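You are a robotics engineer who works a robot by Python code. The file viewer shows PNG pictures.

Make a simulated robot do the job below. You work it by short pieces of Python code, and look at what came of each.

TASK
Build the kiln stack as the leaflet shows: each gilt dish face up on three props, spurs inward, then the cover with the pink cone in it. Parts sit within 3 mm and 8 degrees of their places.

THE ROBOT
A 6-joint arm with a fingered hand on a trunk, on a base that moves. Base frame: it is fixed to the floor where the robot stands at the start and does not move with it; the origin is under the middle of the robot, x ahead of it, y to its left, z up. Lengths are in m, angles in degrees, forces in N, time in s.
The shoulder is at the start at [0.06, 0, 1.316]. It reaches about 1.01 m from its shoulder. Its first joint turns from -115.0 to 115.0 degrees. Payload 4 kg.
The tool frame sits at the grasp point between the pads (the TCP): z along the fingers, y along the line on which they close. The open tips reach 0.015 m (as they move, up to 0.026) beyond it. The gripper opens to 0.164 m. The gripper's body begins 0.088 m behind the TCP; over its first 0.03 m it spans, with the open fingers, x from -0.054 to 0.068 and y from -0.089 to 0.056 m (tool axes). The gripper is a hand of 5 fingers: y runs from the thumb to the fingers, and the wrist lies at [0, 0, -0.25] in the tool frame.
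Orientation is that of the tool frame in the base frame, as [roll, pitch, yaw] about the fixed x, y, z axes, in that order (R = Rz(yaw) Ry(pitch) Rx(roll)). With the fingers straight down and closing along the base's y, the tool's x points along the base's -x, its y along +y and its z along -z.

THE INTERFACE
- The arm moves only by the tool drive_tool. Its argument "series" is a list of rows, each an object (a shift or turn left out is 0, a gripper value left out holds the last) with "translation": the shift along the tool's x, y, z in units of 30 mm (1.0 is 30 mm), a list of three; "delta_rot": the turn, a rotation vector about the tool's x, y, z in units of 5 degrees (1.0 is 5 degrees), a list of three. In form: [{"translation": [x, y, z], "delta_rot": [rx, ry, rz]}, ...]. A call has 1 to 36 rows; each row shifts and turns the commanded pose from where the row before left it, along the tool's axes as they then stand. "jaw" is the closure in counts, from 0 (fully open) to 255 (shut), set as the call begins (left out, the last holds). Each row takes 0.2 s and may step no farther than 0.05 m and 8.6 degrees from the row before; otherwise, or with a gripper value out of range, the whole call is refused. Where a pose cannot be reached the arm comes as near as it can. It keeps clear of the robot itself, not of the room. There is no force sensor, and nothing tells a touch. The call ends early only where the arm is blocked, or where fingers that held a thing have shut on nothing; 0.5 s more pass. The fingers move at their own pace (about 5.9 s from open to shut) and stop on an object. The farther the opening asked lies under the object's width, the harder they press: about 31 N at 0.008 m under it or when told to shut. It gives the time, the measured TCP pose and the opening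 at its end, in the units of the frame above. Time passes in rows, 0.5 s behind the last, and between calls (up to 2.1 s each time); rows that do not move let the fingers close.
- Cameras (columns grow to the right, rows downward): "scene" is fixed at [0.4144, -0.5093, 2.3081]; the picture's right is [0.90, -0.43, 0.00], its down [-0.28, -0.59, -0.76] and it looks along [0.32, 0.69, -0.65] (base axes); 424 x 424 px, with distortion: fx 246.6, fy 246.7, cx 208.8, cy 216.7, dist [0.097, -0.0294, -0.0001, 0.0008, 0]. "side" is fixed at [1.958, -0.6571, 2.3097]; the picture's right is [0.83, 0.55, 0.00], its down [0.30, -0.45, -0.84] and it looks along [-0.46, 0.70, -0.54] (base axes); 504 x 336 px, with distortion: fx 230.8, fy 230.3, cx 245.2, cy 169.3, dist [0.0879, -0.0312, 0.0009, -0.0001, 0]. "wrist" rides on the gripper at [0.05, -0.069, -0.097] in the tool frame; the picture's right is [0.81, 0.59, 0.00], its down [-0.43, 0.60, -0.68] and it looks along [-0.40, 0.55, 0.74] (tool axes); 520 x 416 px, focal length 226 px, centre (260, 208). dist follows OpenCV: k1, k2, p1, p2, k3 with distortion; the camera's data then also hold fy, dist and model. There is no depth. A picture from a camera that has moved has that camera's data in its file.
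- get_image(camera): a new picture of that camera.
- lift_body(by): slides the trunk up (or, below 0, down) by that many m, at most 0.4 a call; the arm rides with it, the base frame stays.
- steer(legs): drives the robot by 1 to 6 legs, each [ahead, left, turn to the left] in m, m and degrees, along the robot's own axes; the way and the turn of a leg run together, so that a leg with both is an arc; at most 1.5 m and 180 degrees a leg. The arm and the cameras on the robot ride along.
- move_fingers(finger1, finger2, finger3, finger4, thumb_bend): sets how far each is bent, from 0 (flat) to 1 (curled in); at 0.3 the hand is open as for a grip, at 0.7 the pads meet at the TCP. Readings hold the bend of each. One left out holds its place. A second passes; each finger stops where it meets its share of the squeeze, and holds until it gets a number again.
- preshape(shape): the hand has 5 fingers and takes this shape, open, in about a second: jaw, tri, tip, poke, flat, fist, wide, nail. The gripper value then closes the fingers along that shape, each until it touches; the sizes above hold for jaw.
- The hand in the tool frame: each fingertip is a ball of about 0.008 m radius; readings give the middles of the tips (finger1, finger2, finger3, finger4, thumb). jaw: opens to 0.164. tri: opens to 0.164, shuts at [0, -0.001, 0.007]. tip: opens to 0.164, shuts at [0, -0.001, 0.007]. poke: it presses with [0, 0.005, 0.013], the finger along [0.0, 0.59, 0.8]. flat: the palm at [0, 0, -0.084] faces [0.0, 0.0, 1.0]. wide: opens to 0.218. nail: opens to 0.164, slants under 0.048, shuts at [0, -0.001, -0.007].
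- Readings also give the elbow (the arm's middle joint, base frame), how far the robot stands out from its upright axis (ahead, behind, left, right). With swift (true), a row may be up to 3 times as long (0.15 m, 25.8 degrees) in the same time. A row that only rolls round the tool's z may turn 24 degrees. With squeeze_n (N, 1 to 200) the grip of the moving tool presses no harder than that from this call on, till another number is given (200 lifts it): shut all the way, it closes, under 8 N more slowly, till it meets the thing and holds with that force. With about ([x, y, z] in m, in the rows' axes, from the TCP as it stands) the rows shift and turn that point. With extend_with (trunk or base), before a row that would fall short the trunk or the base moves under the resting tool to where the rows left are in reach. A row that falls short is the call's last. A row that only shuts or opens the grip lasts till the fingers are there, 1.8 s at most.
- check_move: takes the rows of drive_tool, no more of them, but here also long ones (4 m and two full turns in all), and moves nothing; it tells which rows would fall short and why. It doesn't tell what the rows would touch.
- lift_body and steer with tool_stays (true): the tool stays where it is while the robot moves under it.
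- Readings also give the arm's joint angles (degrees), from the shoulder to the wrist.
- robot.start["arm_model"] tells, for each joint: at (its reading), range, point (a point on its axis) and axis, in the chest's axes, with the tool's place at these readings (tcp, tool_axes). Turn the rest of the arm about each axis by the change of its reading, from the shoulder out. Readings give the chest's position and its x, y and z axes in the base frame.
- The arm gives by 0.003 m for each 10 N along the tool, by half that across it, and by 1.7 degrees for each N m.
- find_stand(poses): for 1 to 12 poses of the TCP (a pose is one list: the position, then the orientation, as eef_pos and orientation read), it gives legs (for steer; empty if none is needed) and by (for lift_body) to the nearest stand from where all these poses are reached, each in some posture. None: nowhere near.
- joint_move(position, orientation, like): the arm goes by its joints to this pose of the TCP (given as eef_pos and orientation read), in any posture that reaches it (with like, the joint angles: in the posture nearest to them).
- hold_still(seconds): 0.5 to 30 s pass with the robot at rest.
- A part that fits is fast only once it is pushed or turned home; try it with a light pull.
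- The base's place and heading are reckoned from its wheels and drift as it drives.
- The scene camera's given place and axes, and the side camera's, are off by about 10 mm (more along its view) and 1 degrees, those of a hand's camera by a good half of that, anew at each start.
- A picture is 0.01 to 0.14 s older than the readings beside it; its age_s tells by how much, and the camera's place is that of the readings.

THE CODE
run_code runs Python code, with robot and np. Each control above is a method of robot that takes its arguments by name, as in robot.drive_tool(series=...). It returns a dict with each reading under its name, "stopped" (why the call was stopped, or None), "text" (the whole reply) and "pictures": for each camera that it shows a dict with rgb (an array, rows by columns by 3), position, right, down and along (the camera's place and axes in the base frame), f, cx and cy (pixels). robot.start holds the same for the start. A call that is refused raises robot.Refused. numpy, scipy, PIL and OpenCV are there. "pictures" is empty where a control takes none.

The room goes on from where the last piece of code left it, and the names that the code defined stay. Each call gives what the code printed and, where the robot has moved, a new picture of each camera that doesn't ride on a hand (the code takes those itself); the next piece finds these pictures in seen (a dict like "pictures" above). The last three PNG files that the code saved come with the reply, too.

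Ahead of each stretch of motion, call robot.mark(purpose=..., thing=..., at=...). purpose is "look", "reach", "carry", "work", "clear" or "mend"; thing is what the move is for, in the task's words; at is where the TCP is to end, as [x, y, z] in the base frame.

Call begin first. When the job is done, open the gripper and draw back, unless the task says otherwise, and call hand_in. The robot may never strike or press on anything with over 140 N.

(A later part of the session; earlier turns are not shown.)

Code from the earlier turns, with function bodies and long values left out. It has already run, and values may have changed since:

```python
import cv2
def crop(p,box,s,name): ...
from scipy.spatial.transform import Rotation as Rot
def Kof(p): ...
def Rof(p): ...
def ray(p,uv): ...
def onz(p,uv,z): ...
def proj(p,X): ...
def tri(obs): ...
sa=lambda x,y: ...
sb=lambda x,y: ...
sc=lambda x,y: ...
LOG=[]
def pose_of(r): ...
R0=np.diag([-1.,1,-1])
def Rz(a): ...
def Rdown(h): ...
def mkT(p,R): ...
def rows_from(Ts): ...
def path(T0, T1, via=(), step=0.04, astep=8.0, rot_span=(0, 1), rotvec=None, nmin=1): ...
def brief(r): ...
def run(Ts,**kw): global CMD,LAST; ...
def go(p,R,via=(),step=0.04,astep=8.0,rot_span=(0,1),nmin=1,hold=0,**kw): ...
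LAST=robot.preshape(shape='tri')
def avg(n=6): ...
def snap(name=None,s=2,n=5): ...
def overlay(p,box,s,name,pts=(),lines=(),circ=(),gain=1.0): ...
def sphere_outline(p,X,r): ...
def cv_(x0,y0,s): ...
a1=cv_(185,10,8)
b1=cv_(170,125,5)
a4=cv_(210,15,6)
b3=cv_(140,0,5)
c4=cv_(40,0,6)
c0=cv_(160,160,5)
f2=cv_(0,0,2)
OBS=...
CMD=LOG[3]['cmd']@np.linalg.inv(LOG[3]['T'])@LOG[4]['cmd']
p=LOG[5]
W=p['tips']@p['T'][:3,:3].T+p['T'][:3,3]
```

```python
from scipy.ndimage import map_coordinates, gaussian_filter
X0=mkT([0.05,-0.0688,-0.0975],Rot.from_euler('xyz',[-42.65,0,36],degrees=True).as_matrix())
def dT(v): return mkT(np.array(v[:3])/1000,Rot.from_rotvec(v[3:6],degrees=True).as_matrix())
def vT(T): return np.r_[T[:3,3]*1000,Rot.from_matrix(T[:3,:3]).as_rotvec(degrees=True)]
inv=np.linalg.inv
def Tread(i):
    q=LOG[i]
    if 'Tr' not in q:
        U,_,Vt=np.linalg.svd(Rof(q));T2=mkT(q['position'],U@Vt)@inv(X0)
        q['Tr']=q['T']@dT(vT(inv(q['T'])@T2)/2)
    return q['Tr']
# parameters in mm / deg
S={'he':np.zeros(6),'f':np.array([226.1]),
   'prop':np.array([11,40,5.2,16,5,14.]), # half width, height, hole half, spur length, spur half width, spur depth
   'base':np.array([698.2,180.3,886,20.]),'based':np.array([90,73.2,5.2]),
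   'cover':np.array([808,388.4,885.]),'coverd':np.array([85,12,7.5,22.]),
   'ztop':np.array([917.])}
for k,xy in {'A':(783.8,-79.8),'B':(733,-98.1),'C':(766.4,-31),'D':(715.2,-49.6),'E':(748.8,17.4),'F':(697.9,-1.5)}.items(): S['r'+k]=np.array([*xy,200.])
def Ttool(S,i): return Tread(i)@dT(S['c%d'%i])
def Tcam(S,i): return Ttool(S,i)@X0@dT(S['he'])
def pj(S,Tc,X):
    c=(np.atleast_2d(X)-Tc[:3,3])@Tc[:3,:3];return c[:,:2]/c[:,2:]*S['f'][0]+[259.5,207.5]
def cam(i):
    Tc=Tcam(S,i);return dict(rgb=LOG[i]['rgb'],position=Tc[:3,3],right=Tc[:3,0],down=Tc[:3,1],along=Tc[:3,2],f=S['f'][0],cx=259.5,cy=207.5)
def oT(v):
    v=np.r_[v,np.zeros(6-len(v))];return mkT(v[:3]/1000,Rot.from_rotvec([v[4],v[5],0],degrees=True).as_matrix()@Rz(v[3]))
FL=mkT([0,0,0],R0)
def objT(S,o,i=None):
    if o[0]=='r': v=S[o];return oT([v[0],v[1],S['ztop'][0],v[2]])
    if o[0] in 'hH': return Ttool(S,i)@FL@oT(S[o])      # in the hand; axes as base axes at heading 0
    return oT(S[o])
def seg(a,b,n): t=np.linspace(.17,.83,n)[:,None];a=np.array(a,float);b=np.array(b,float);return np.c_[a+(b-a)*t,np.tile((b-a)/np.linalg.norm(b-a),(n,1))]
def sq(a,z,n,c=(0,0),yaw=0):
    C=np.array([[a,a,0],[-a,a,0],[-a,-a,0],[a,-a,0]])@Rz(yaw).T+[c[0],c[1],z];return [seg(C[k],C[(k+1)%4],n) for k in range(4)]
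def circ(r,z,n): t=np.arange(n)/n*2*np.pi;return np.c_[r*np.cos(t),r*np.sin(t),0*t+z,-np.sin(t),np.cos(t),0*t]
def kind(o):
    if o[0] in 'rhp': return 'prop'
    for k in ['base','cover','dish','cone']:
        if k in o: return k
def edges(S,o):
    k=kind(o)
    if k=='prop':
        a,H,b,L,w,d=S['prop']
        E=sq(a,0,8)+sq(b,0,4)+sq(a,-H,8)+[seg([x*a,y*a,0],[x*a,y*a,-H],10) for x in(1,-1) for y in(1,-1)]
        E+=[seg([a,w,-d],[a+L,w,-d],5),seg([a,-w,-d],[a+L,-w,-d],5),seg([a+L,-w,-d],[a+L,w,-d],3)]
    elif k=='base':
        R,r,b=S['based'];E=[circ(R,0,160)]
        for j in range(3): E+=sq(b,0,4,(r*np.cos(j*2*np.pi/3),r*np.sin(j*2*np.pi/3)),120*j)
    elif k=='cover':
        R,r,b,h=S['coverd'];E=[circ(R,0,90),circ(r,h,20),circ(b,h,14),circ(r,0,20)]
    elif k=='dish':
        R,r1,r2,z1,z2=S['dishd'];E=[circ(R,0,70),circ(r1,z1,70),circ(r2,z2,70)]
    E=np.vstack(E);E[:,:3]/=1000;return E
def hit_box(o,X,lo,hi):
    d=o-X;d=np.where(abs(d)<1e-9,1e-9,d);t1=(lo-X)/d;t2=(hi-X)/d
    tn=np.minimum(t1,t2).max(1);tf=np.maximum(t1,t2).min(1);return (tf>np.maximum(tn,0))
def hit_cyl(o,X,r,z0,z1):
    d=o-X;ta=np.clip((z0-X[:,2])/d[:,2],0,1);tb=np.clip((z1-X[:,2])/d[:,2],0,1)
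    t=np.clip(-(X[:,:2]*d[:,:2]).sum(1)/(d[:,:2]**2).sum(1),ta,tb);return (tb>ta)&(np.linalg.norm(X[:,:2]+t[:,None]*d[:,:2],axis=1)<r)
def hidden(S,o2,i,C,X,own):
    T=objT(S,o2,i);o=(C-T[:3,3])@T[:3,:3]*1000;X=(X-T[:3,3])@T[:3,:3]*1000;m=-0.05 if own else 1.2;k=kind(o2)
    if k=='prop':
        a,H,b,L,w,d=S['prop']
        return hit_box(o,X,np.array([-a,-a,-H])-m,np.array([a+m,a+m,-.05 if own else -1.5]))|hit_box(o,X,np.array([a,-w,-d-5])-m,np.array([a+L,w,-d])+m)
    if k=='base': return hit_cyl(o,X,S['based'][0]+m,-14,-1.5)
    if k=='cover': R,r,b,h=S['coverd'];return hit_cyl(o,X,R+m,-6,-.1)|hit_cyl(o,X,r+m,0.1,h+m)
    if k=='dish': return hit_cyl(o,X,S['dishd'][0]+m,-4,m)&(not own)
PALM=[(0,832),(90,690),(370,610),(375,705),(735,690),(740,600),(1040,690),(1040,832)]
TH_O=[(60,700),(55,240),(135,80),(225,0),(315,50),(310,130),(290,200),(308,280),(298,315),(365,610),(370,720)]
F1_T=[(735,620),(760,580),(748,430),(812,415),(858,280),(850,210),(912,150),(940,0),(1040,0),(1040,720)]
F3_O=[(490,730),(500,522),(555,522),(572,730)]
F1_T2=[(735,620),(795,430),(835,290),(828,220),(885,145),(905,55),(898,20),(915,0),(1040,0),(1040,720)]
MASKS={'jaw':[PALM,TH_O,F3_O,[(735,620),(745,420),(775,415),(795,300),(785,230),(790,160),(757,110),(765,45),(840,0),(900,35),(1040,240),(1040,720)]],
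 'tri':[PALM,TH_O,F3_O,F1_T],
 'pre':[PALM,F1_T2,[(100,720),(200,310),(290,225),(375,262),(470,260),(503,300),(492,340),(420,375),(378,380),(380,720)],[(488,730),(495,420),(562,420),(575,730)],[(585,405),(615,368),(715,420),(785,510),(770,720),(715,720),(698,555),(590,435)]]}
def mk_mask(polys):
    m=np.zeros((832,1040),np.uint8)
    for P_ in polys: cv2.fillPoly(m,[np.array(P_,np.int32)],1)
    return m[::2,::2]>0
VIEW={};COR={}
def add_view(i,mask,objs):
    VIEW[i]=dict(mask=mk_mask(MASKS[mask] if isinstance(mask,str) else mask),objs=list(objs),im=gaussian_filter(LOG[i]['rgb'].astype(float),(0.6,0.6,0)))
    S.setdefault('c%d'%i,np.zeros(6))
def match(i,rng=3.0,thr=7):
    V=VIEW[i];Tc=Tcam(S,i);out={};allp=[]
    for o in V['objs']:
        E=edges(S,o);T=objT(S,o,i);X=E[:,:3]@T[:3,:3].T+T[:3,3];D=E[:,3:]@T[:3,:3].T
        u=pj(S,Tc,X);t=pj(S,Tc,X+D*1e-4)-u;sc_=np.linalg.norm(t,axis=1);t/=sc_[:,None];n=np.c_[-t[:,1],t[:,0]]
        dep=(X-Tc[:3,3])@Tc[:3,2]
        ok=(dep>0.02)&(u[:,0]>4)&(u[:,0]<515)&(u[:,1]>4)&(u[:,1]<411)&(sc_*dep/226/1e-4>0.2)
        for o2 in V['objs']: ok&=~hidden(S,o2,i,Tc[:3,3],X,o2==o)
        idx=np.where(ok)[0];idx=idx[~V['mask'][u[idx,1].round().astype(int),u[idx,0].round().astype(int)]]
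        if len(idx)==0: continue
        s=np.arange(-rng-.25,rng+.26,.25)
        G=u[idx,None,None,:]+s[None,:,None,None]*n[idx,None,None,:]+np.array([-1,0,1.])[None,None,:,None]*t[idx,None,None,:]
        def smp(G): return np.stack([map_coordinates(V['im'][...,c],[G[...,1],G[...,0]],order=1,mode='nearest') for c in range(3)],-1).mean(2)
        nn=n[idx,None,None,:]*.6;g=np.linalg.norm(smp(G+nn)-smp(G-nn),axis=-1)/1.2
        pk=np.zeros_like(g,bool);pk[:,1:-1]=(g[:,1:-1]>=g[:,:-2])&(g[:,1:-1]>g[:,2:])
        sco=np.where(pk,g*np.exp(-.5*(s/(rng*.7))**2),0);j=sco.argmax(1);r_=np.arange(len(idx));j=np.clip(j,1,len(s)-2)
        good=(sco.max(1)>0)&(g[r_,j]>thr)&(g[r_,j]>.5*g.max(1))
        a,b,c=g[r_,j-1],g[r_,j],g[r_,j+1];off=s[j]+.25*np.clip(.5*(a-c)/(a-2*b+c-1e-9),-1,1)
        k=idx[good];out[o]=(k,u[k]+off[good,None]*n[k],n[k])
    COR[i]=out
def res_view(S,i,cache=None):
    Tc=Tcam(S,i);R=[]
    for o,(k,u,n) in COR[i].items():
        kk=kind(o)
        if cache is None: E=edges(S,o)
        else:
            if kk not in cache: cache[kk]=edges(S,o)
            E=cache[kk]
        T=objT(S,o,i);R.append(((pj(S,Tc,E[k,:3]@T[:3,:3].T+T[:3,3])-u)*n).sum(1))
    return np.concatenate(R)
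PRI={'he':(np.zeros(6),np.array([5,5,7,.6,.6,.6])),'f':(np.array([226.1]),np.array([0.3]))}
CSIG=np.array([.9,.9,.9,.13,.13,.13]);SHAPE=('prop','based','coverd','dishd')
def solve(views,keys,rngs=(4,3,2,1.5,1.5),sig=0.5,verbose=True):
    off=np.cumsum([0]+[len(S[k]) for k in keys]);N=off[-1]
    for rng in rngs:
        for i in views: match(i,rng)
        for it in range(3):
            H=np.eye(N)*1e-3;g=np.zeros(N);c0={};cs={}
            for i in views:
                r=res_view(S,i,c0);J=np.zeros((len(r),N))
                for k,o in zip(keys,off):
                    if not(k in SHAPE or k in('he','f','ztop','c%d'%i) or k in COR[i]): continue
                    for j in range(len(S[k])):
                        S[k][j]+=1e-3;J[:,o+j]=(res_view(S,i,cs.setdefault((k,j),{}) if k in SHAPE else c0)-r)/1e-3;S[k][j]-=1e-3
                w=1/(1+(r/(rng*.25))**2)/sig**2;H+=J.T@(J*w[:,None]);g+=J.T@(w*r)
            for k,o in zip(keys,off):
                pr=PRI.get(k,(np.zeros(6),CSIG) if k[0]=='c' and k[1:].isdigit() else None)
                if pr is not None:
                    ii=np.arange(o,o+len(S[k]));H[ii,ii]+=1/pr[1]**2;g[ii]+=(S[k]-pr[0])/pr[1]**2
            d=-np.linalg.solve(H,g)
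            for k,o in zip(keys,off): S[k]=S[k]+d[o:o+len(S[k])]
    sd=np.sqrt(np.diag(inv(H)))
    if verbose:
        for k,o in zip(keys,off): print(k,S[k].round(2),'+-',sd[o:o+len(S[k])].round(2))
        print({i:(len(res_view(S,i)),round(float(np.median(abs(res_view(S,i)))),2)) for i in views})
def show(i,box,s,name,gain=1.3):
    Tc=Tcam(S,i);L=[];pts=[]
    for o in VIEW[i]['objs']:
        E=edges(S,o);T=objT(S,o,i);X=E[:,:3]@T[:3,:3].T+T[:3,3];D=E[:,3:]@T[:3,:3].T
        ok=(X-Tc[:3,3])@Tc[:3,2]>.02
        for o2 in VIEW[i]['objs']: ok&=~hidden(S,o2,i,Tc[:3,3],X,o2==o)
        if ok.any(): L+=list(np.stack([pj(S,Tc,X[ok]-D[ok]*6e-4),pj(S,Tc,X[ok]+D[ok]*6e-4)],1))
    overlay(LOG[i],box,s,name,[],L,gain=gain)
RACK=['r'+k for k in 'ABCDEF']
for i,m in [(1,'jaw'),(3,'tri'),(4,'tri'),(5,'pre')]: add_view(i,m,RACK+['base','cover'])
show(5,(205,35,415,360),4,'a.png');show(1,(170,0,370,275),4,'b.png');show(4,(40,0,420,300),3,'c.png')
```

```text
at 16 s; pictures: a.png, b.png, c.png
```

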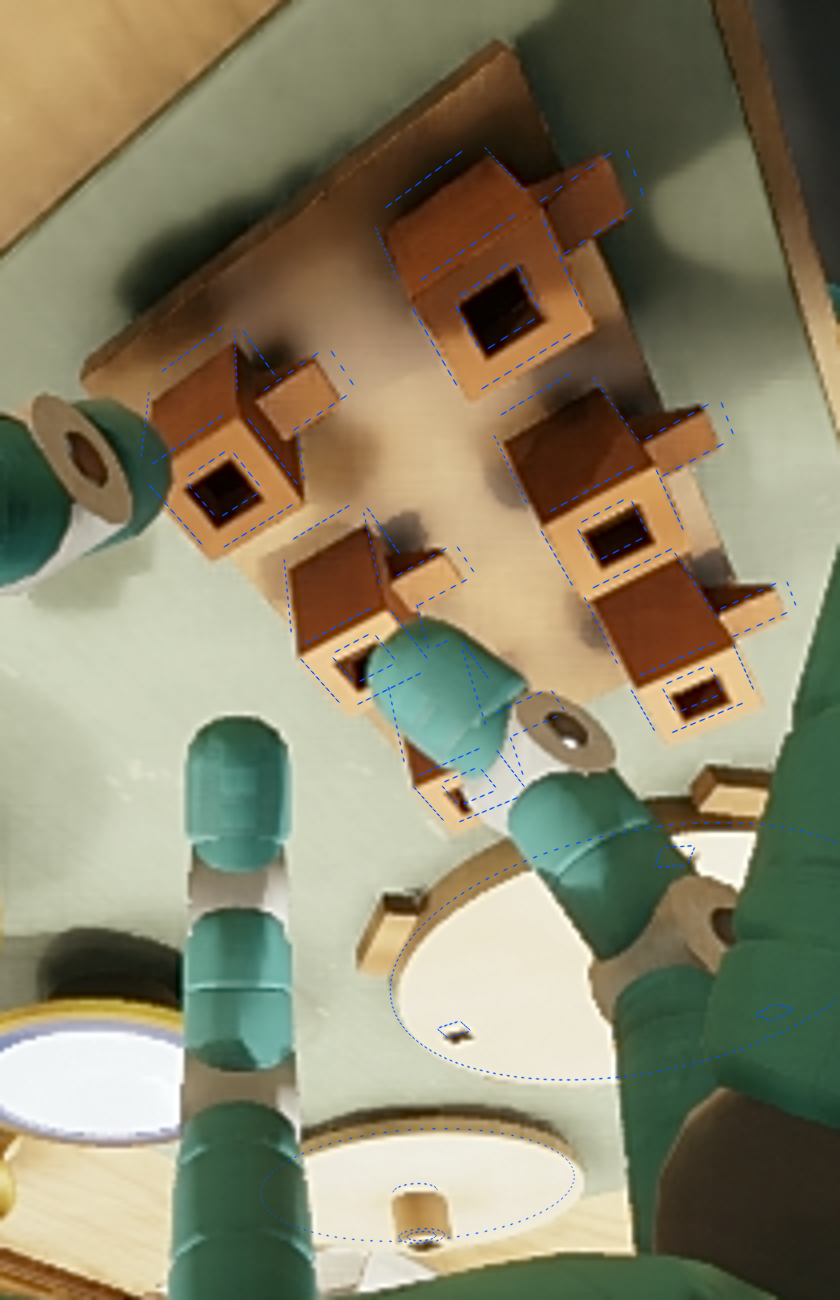

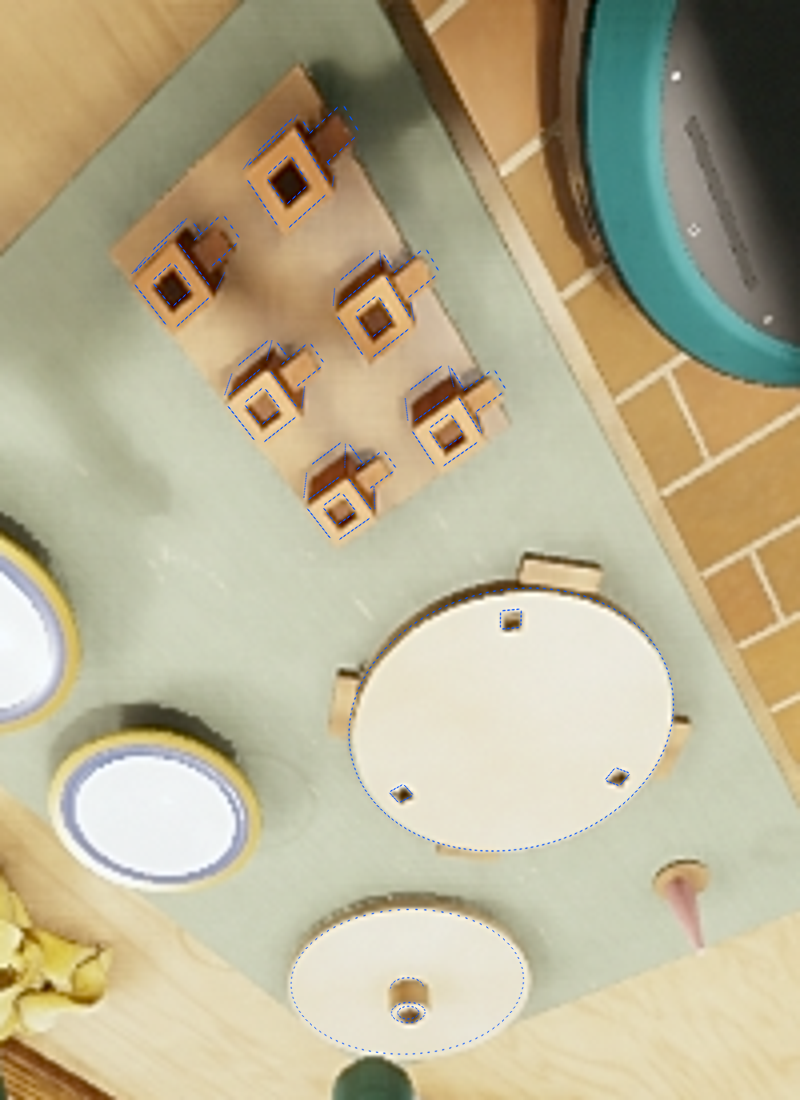

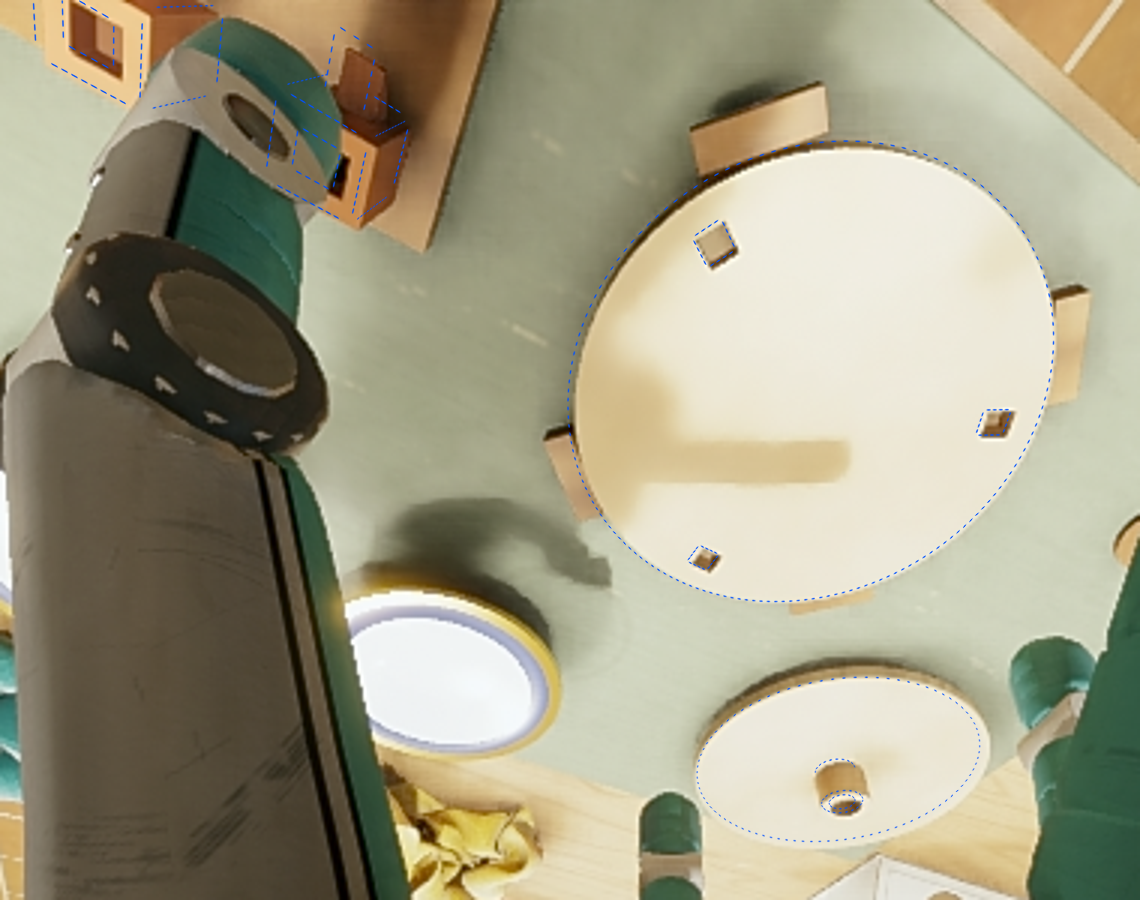

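```python
import time
S['prop']=np.array([11,34,4.7,14,5,14.]);S['based']=np.array([89,73.2,4.7]);S['coverd'][0]=88
S['he']=np.array([0,0,0,.35,-.3,0.])
t0=time.time()
solve([1,3,4,5],['he','f','prop','base','based','cover','coverd','ztop']+RACK+['c1','c3','c4','c5'],rngs=(4,3,3,2,2,1.5,1.5))
print(time.time()-t0)
show(5,(205,35,415,360),4,'a.png');show(3,(60,0,380,245),4,'b.png');show(4,(40,0,420,300),3,'c.png')
Xc=X0@dT(S['he']);print(Xc[:3,3]);print(pj(S,Xc,[[0,0,0],[-0.0528,0.0728,0.007],[-0.0173,0.0238,0.007],[-0.03,0.0413,-0.08]]))
```

```text
he [-2.68  1.46  2.49  0.34  0.01 -0.16] +- [2.74 3.94 4.61 0.09 0.27 0.29]
f [226.18] +- [0.27]
prop [10.88 33.35  5.3  13.23  4.86 16.17] +- [0.06 0.24 0.05 0.12 0.06 0.17]
base [700.14 178.89 887.06  20.29] +- [1.97 2.44 5.55 0.39]
based [87.91 72.31  5.07] +- [0.44 0.38 0.07]
cover [808.46 385.91 885.48] +- [2.24 2.15 5.56]
coverd [87.53  8.57  8.34 22.95] +- [0.47 0.16 0.19 0.2 ]
ztop [917.58] +- [5.53]
rA [787.21 -77.86 200.82] +- [2.23 2.29 0.5 ]
rB [735.72 -96.9  199.44] +- [2.44 2.59 0.5 ]
rC [769.09 -29.33 200.42] +- [2.07 2.27 0.51]
rD [717.72 -48.31 199.77] +- [2.29 2.58 0.52]
rE [750.99  19.12 200.06] +- [1.96 2.28 0.5 ]
rF [699.75   0.23 200.08] +- [2.18 2.6  0.59]
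c1 [ 0.02  0.5  -0.27  0.03 -0.03 -0.  ] +- [0.66 0.66 0.79 0.09 0.09 0.07]
c3 [ 0.06 -0.01 -0.3  -0.14  0.01  0.03] +- [0.83 0.83 0.55 0.09 0.1  0.07]
c4 [-0.19 -0.26  0.9   0.07  0.    0.02] +- [0.56 0.53 0.5  0.08 0.09 0.07]
c5 [ 0.01 -0.22 -0.33  0.05  0.02 -0.05] +- [0.67 0.65 0.68 0.08 0.09 0.07]
{1: (894, 0.13), 3: (261, 0.1), 4: (410, 0.09), 5: (590, 0.16)}
1.9037678241729736
[ 0.0462 -0.0681 -0.0967]
[[264.2506 200.0195]
 [262.5093 275.1489]
 [263.3848 226.6421]
 [264.8724 401.1853]]
at 16 s; pictures: a.png, b.png, c.png
```

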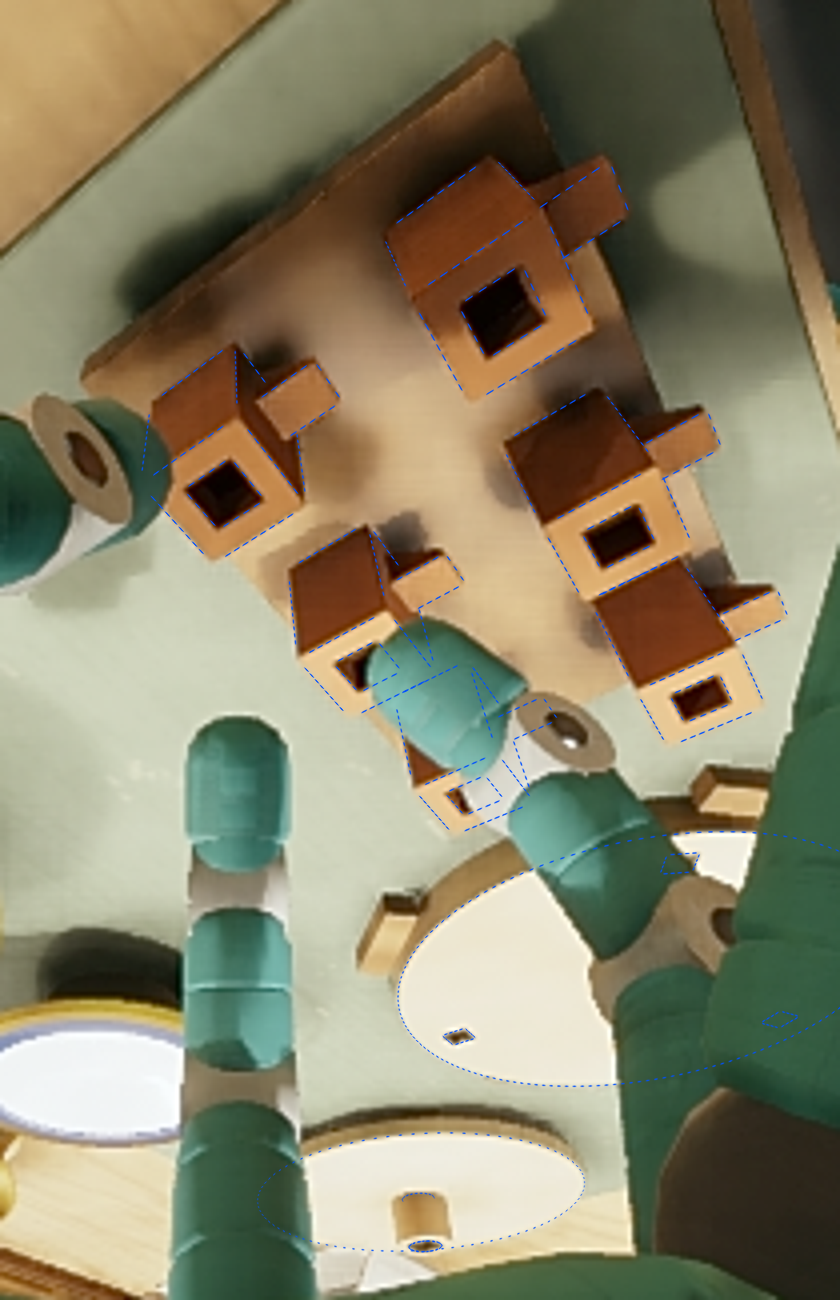

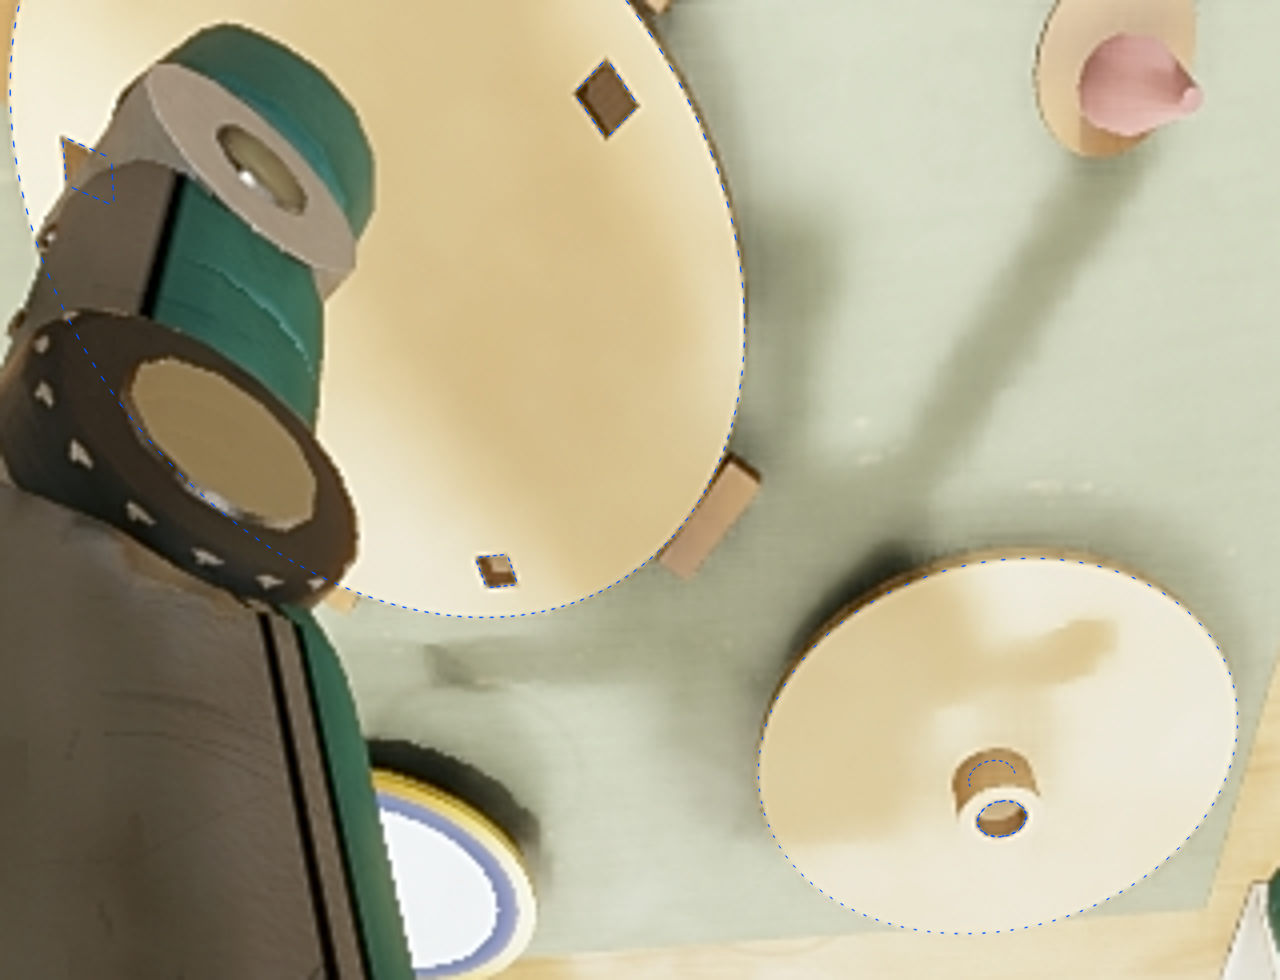

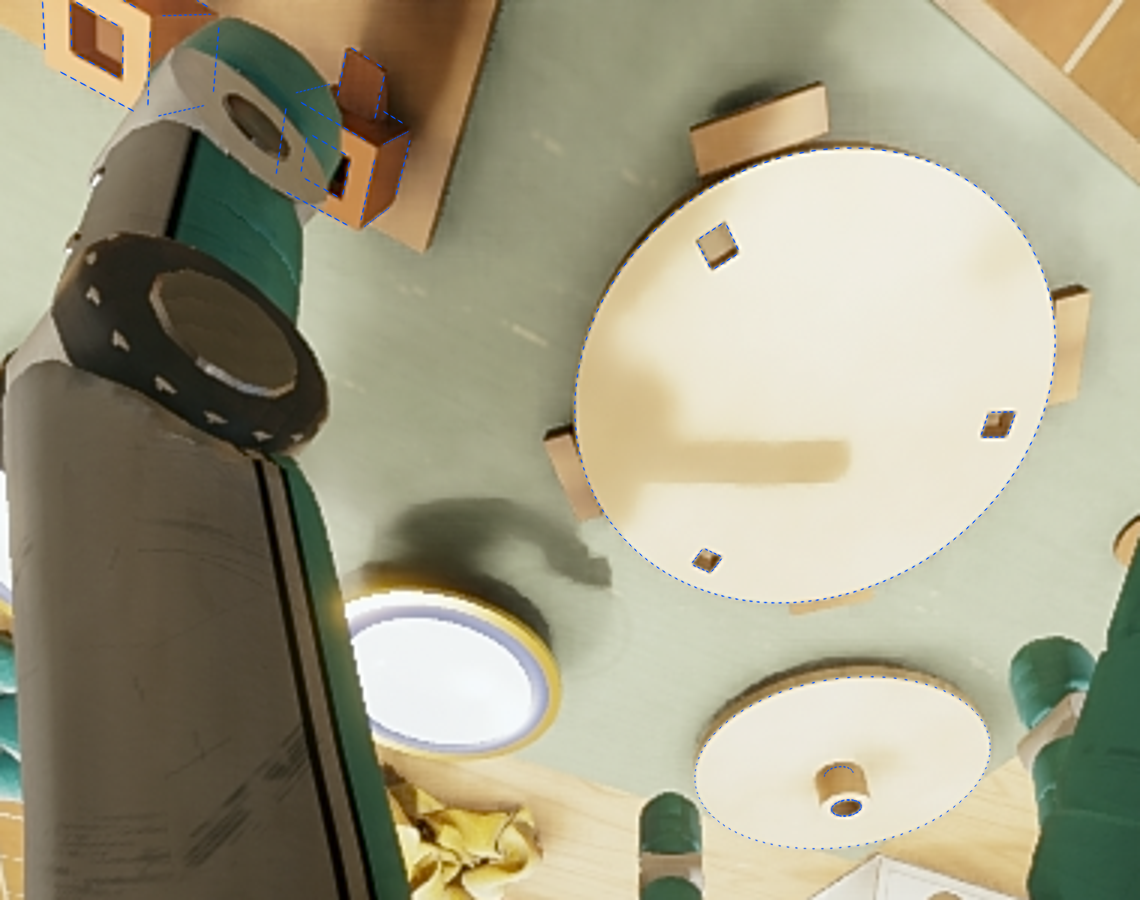

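```python
def tipsW(i,t=None):
    T=Ttool(S,i);t=LOG[i]['tips'] if t is None else np.array(t);return t@T[:3,:3].T+T[:3,3]
def nomtips(r,z=0.007): return [[r*np.cos(np.radians(a)),r*np.sin(np.radians(a)),z] for a in (54,126,-90)]
W=tipsW(4,nomtips(0.0898));overlay(LOG[4],(240,200,420,300),7,'a.png',proj(cam(4),W),[sphere_outline(cam(4),w,0.0088) for w in W],gain=1.5)
W=tipsW(5,nomtips(0.030));overlay(LOG[5],(200,120,360,270),7,'b.png',proj(cam(5),W),[sphere_outline(cam(5),w,0.0088) for w in W],gain=1.5)
for i in (1,3,4,5):
    if 'cmd' in LOG[i]: print(i,(Ttool(S,i)[:3,3]-LOG[i]['cmd'][:3,3])*1000)
# socket depths
q=cam(4);P0=onz(q,c4(140,97),S['ztop'][0]/1000)
for d in (4,5,6,7,8,9,10): print(d,(proj(q,P0-[0,0,d/1000])[0]+.5-[40,0])*6)
P0=onz(q,a4(995,787),S['base'][2]/1000)
for d in (4,5,6,7,8,9,10): print(d,(proj(q,P0-[0,0,d/1000])[0]+.5-[210,15])*6)
```

```text
3 [-1.8335 -2.8677  3.4995]
4 [-0.2845 -1.9924  0.007 ]
5 [0.8038 0.3066 2.6463]
4 [161.3033  95.2947]
5 [166.5096  94.878 ]
6 [171.6695  94.4649]
7 [176.7834  94.0556]
8 [181.8521  93.6498]
9 [186.8761  93.2477]
10 [191.8561  92.849 ]
4 [987.2628 777.2376]
5 [985.3555 774.8309]
6 [983.4587 772.4376]
7 [981.5724 770.0576]
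8 [979.6965 767.6907]
9 [977.8309 765.3368]
10 [975.9756 762.9958]
at 16 s; pictures: a.png, b.png
```

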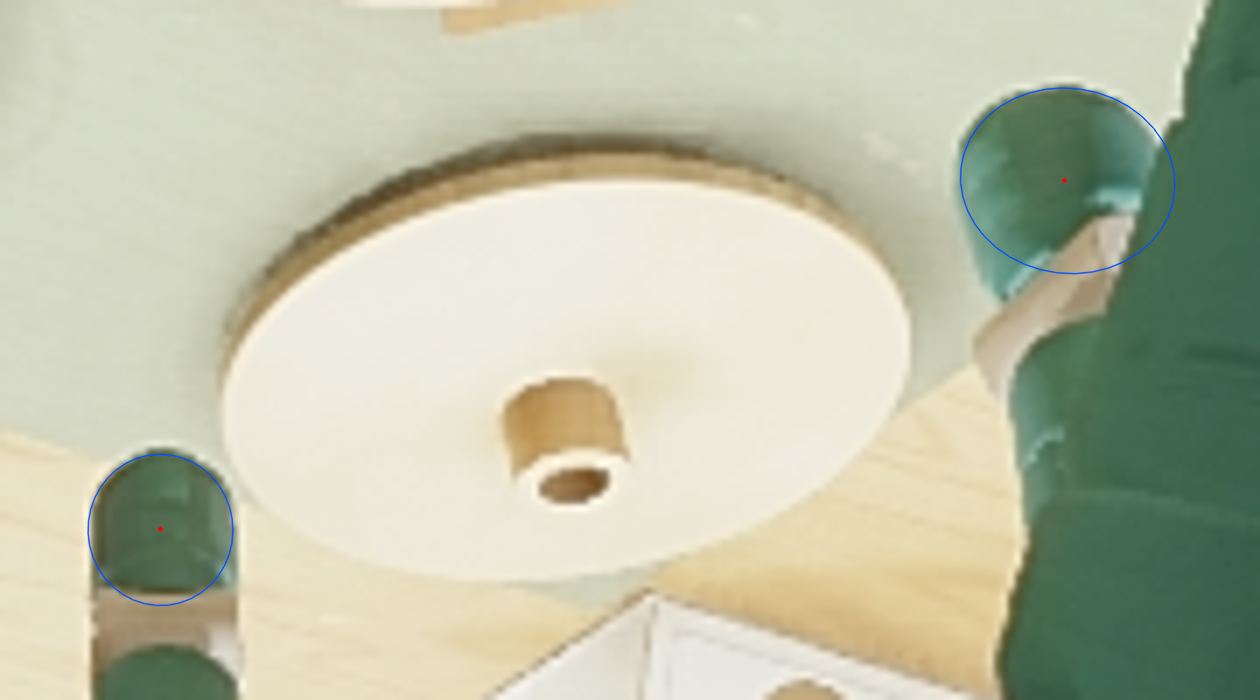

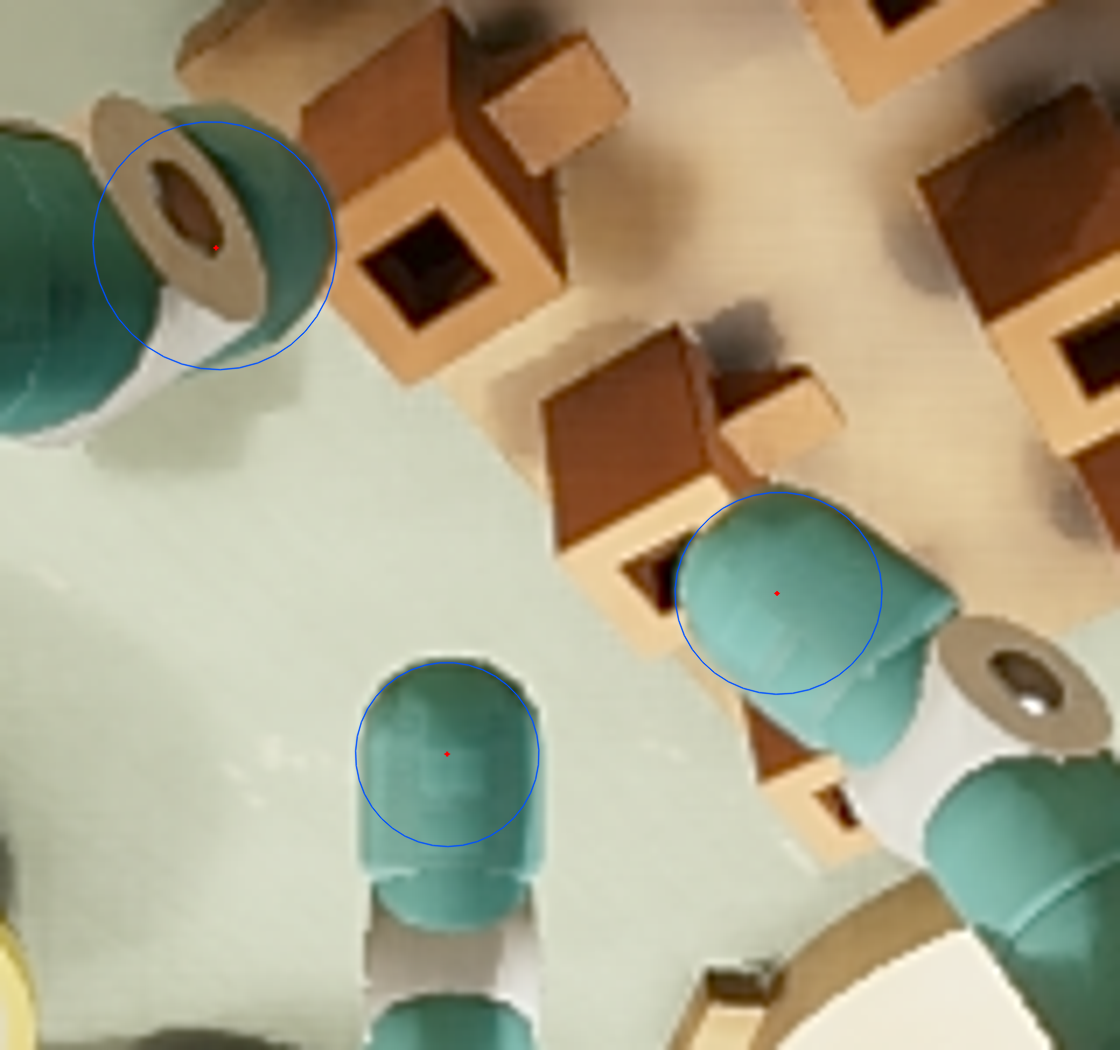

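```python
PRI['he']=(np.array([-3.0,1.7,1.5,0,0,0]),np.array([.8,.8,1.5,.6,.6,.6]))
S['coverd'][1]=13
solve([1,3,4,5],['he','f','prop','base','based','cover','coverd','ztop']+RACK+['c1','c3','c4','c5'],rngs=(2,1.5,1.5))
def cmd_for(Tgoal,i):
    # command that brings the really seen tool pose of view i to Tgoal
    Tn=Ttool(S,i);C=LOG[i]['cmd']
    return C[:3,3]+Tgoal[:3,3]-Tn[:3,3], Tgoal[:3,:3]@Tn[:3,:3].T@C[:3,:3]
def grasp_T(o,flip=False):
    v=S[o];R=Rdown(v[2]-180-(180 if flip else 0));return mkT(np.array([v[0],v[1],S['ztop'][0]-6])/1000+R[:,1]*0.0023,R)
G=grasp_T('rA');pp,RR=cmd_for(G,5);print(pp)
go(pp,RR,via=[[pp[0],pp[1],0.95]],step=0.015)
p=snap('a.png');add_view(6,'pre',RACK+['base','cover']);solve([6],['c6'])
print('tool in goal frame',vT(inv(G)@Ttool(S,6)))
show(6,(170,35,430,360),3.5,'b.png')
```

```text
he [-3.06  1.76  1.68  0.35  0.05 -0.18] +- [0.78 0.78 1.4  0.08 0.13 0.16]
f [226.17] +- [0.27]
prop [10.88 33.37  5.3  13.25  4.86 16.17] +- [0.04 0.21 0.04 0.11 0.06 0.16]
base [700.04 178.51 887.76  20.33] +- [1.06 0.97 1.34 0.2 ]
based [87.93 72.33  5.07] +- [0.28 0.24 0.06]
cover [808.25 385.7  886.28] +- [1.41 1.25 1.41]
coverd [87.57 14.2   8.41 22.31] +- [0.32 0.18 0.2  0.21]
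ztop [918.31] +- [1.31]
rA [787.36 -78.24 200.86] +- [0.92 1.05 0.37]
rB [735.87 -97.32 199.48] +- [0.98 1.13 0.37]
rC [769.18 -29.71 200.49] +- [0.88 1.   0.37]
rD [717.82 -48.72 199.81] +- [0.95 1.08 0.4 ]
rE [751.04  18.73 200.11] +- [0.88 0.96 0.37]
rF [699.8   -0.18 200.11] +- [0.94 1.05 0.49]
c1 [ 0.05  0.5  -0.32  0.04 -0.03  0.  ] +- [0.62 0.61 0.67 0.08 0.09 0.07]
c3 [ 0.01 -0.02 -0.31 -0.15 -0.    0.02] +- [0.79 0.8  0.55 0.08 0.1  0.07]
c4 [-0.18 -0.24  0.92  0.07 -0.    0.02] +- [0.51 0.49 0.5  0.08 0.09 0.07]
c5 [-0.01 -0.21 -0.3   0.05  0.05 -0.05] +- [0.67 0.64 0.57 0.08 0.09 0.07]
{1: (885, 0.13), 3: (254, 0.1), 4: (410, 0.11), 5: (583, 0.16)}
[ 0.7857 -0.0764  0.9097]
{'stopped': None, 'time': 17.5, 'eef_pos': [0.7849, -0.0744, 0.9108], 'orientation': [180.0, 0.0, -159.1], 'opening': 0.0453, 'bend': [0.0, 0.59, 0.59, 0.0, 0.59], 'joint angles': [33.3, 52.8, 0.0, 98.5, 0.0, 28.7, -123.9], 'chest position': [0.209, 0.0242, 1.316]}
  meas-cmd mm [-0.8302  2.017   1.0952] deg [ 0.0022  0.196  -0.0643]
snap 6
c6 [ 0.52 -1.36 -0.91  0.1  -0.02 -0.03] +- [0.03 0.06 0.09 0.04 0.06 0.03]
{6: (383, 0.17)}
tool in goal frame [ 2.2184  0.2821  0.5724  0.1173  0.0374 -0.0534]
at 17 s; pictures: scene, side, a.png, b.png
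```

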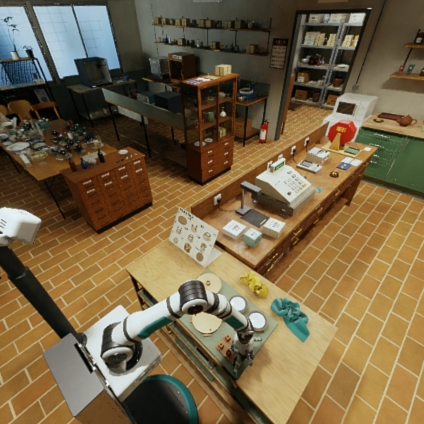

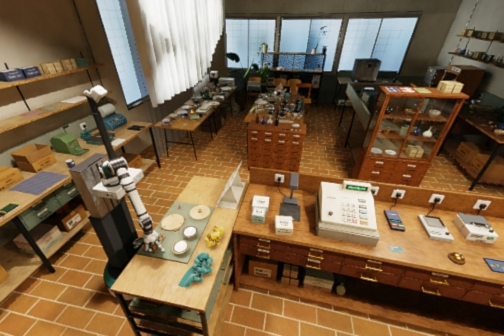

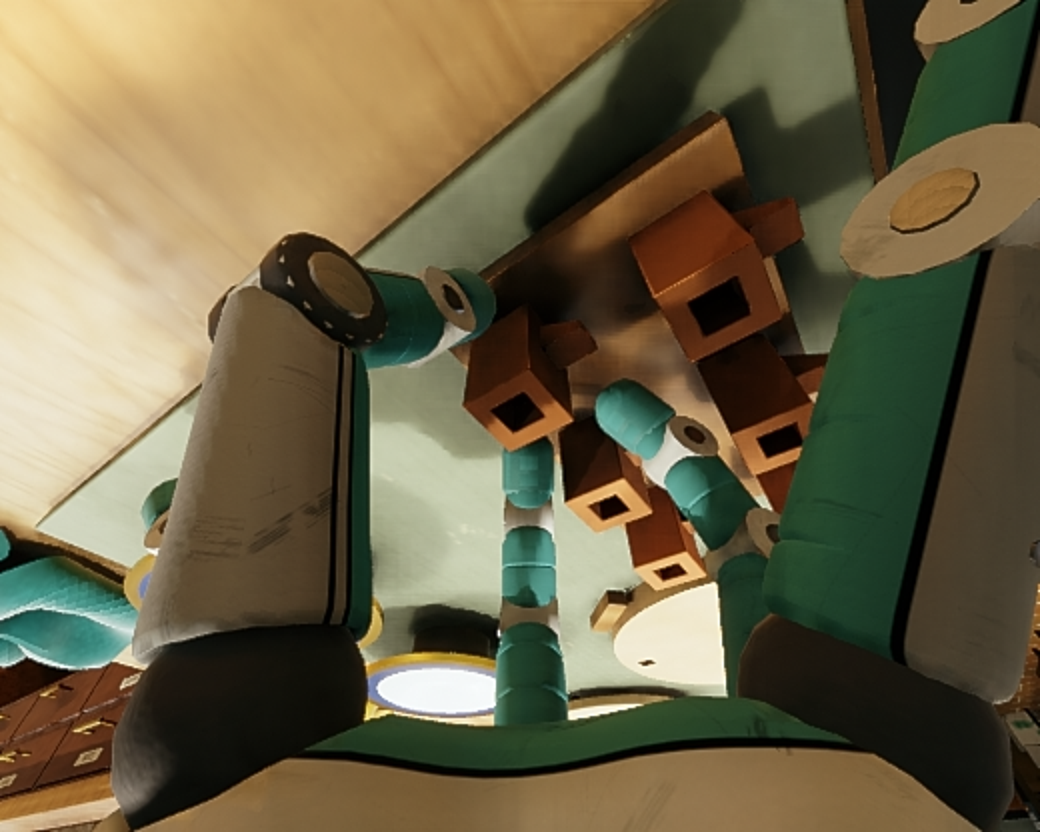

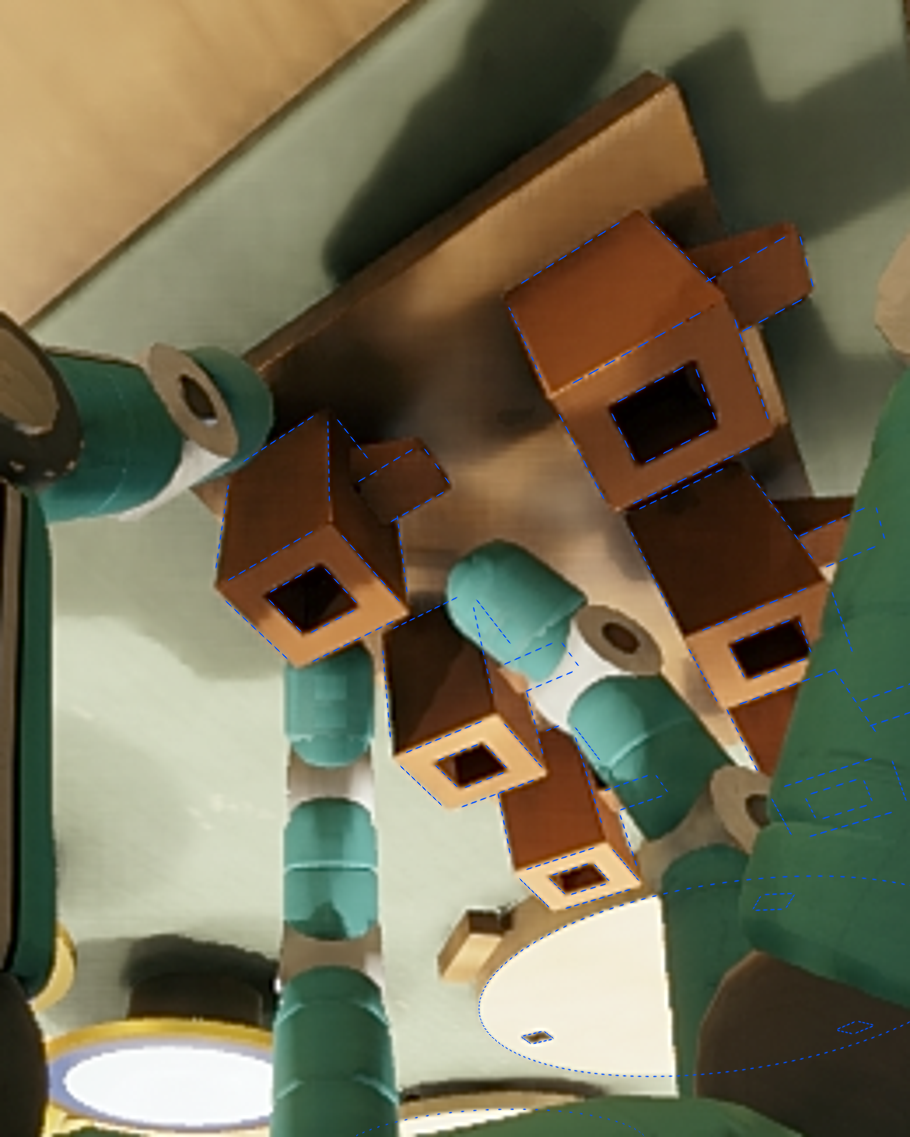

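```python
pp,RR=cmd_for(G,6)
go(pp,CMD[:3,:3],jaw=255,squeeze_n=14,hold=3)
print(LAST['fingertips'])
p=snap('a.png')
MASKS['hold']=[PALM,F1_T2,[(100,720),(215,310),(320,245),(400,285),(490,290),(522,335),(500,370),(440,400),(390,400),(385,720)],[(488,730),(495,450),(562,450),(575,730)],[(565,400),(590,365),(690,420),(775,510),(770,720),(705,720),(680,555),(565,435)]]
S['hA']=np.array([0,-2.3,6,180,0,0.])
add_view(7,'hold',RACK[1:]+['hA','base','cover']);solve([7],['c7','hA'])
print('tool in goal frame',vT(inv(G)@Ttool(S,7)))
show(7,(170,100,400,310),5,'b.png',gain=1.6)
```

```text
{'stopped': None, 'time': 18.7, 'eef_pos': [0.787, -0.0761, 0.9132], 'orientation': [180.0, 0.0, -159.1], 'opening': 0.0197, 'bend': [0.0, 0.64, 0.64, 0.0, 0.65], 'joint angles': [33.3, 52.7, 0.0, 98.1, -0.1, 29.0, -123.9], 'chest position': [0.2088, 0.0243, 1.316]}
  meas-cmd mm [-0.9037 -0.2092  2.9228] deg [ 0.0022  0.196  -0.0643]
[[0.1118, -0.036, -0.0102], [0.012, 0.016, 0.0071], [-0.0111, 0.0162, 0.008], [-0.1125, -0.037, -0.0102], [0.0005, -0.0197, 0.0079]]
snap 7
c7 [ 0.07 -0.73  0.04  0.08  0.    0.03] +- [0.04 0.09 0.12 0.04 0.07 0.03]
hA [  0.06  -0.26   5.49 180.48  -0.01   0.49] +- [0.19 0.27 0.38 0.5  0.39 0.44]
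{7: (368, 0.17)}
tool in goal frame [ 0.1342 -1.088  -0.6487  0.1206  0.0617 -0.0132]
at 19 s; pictures: scene, side, a.png, b.png
```

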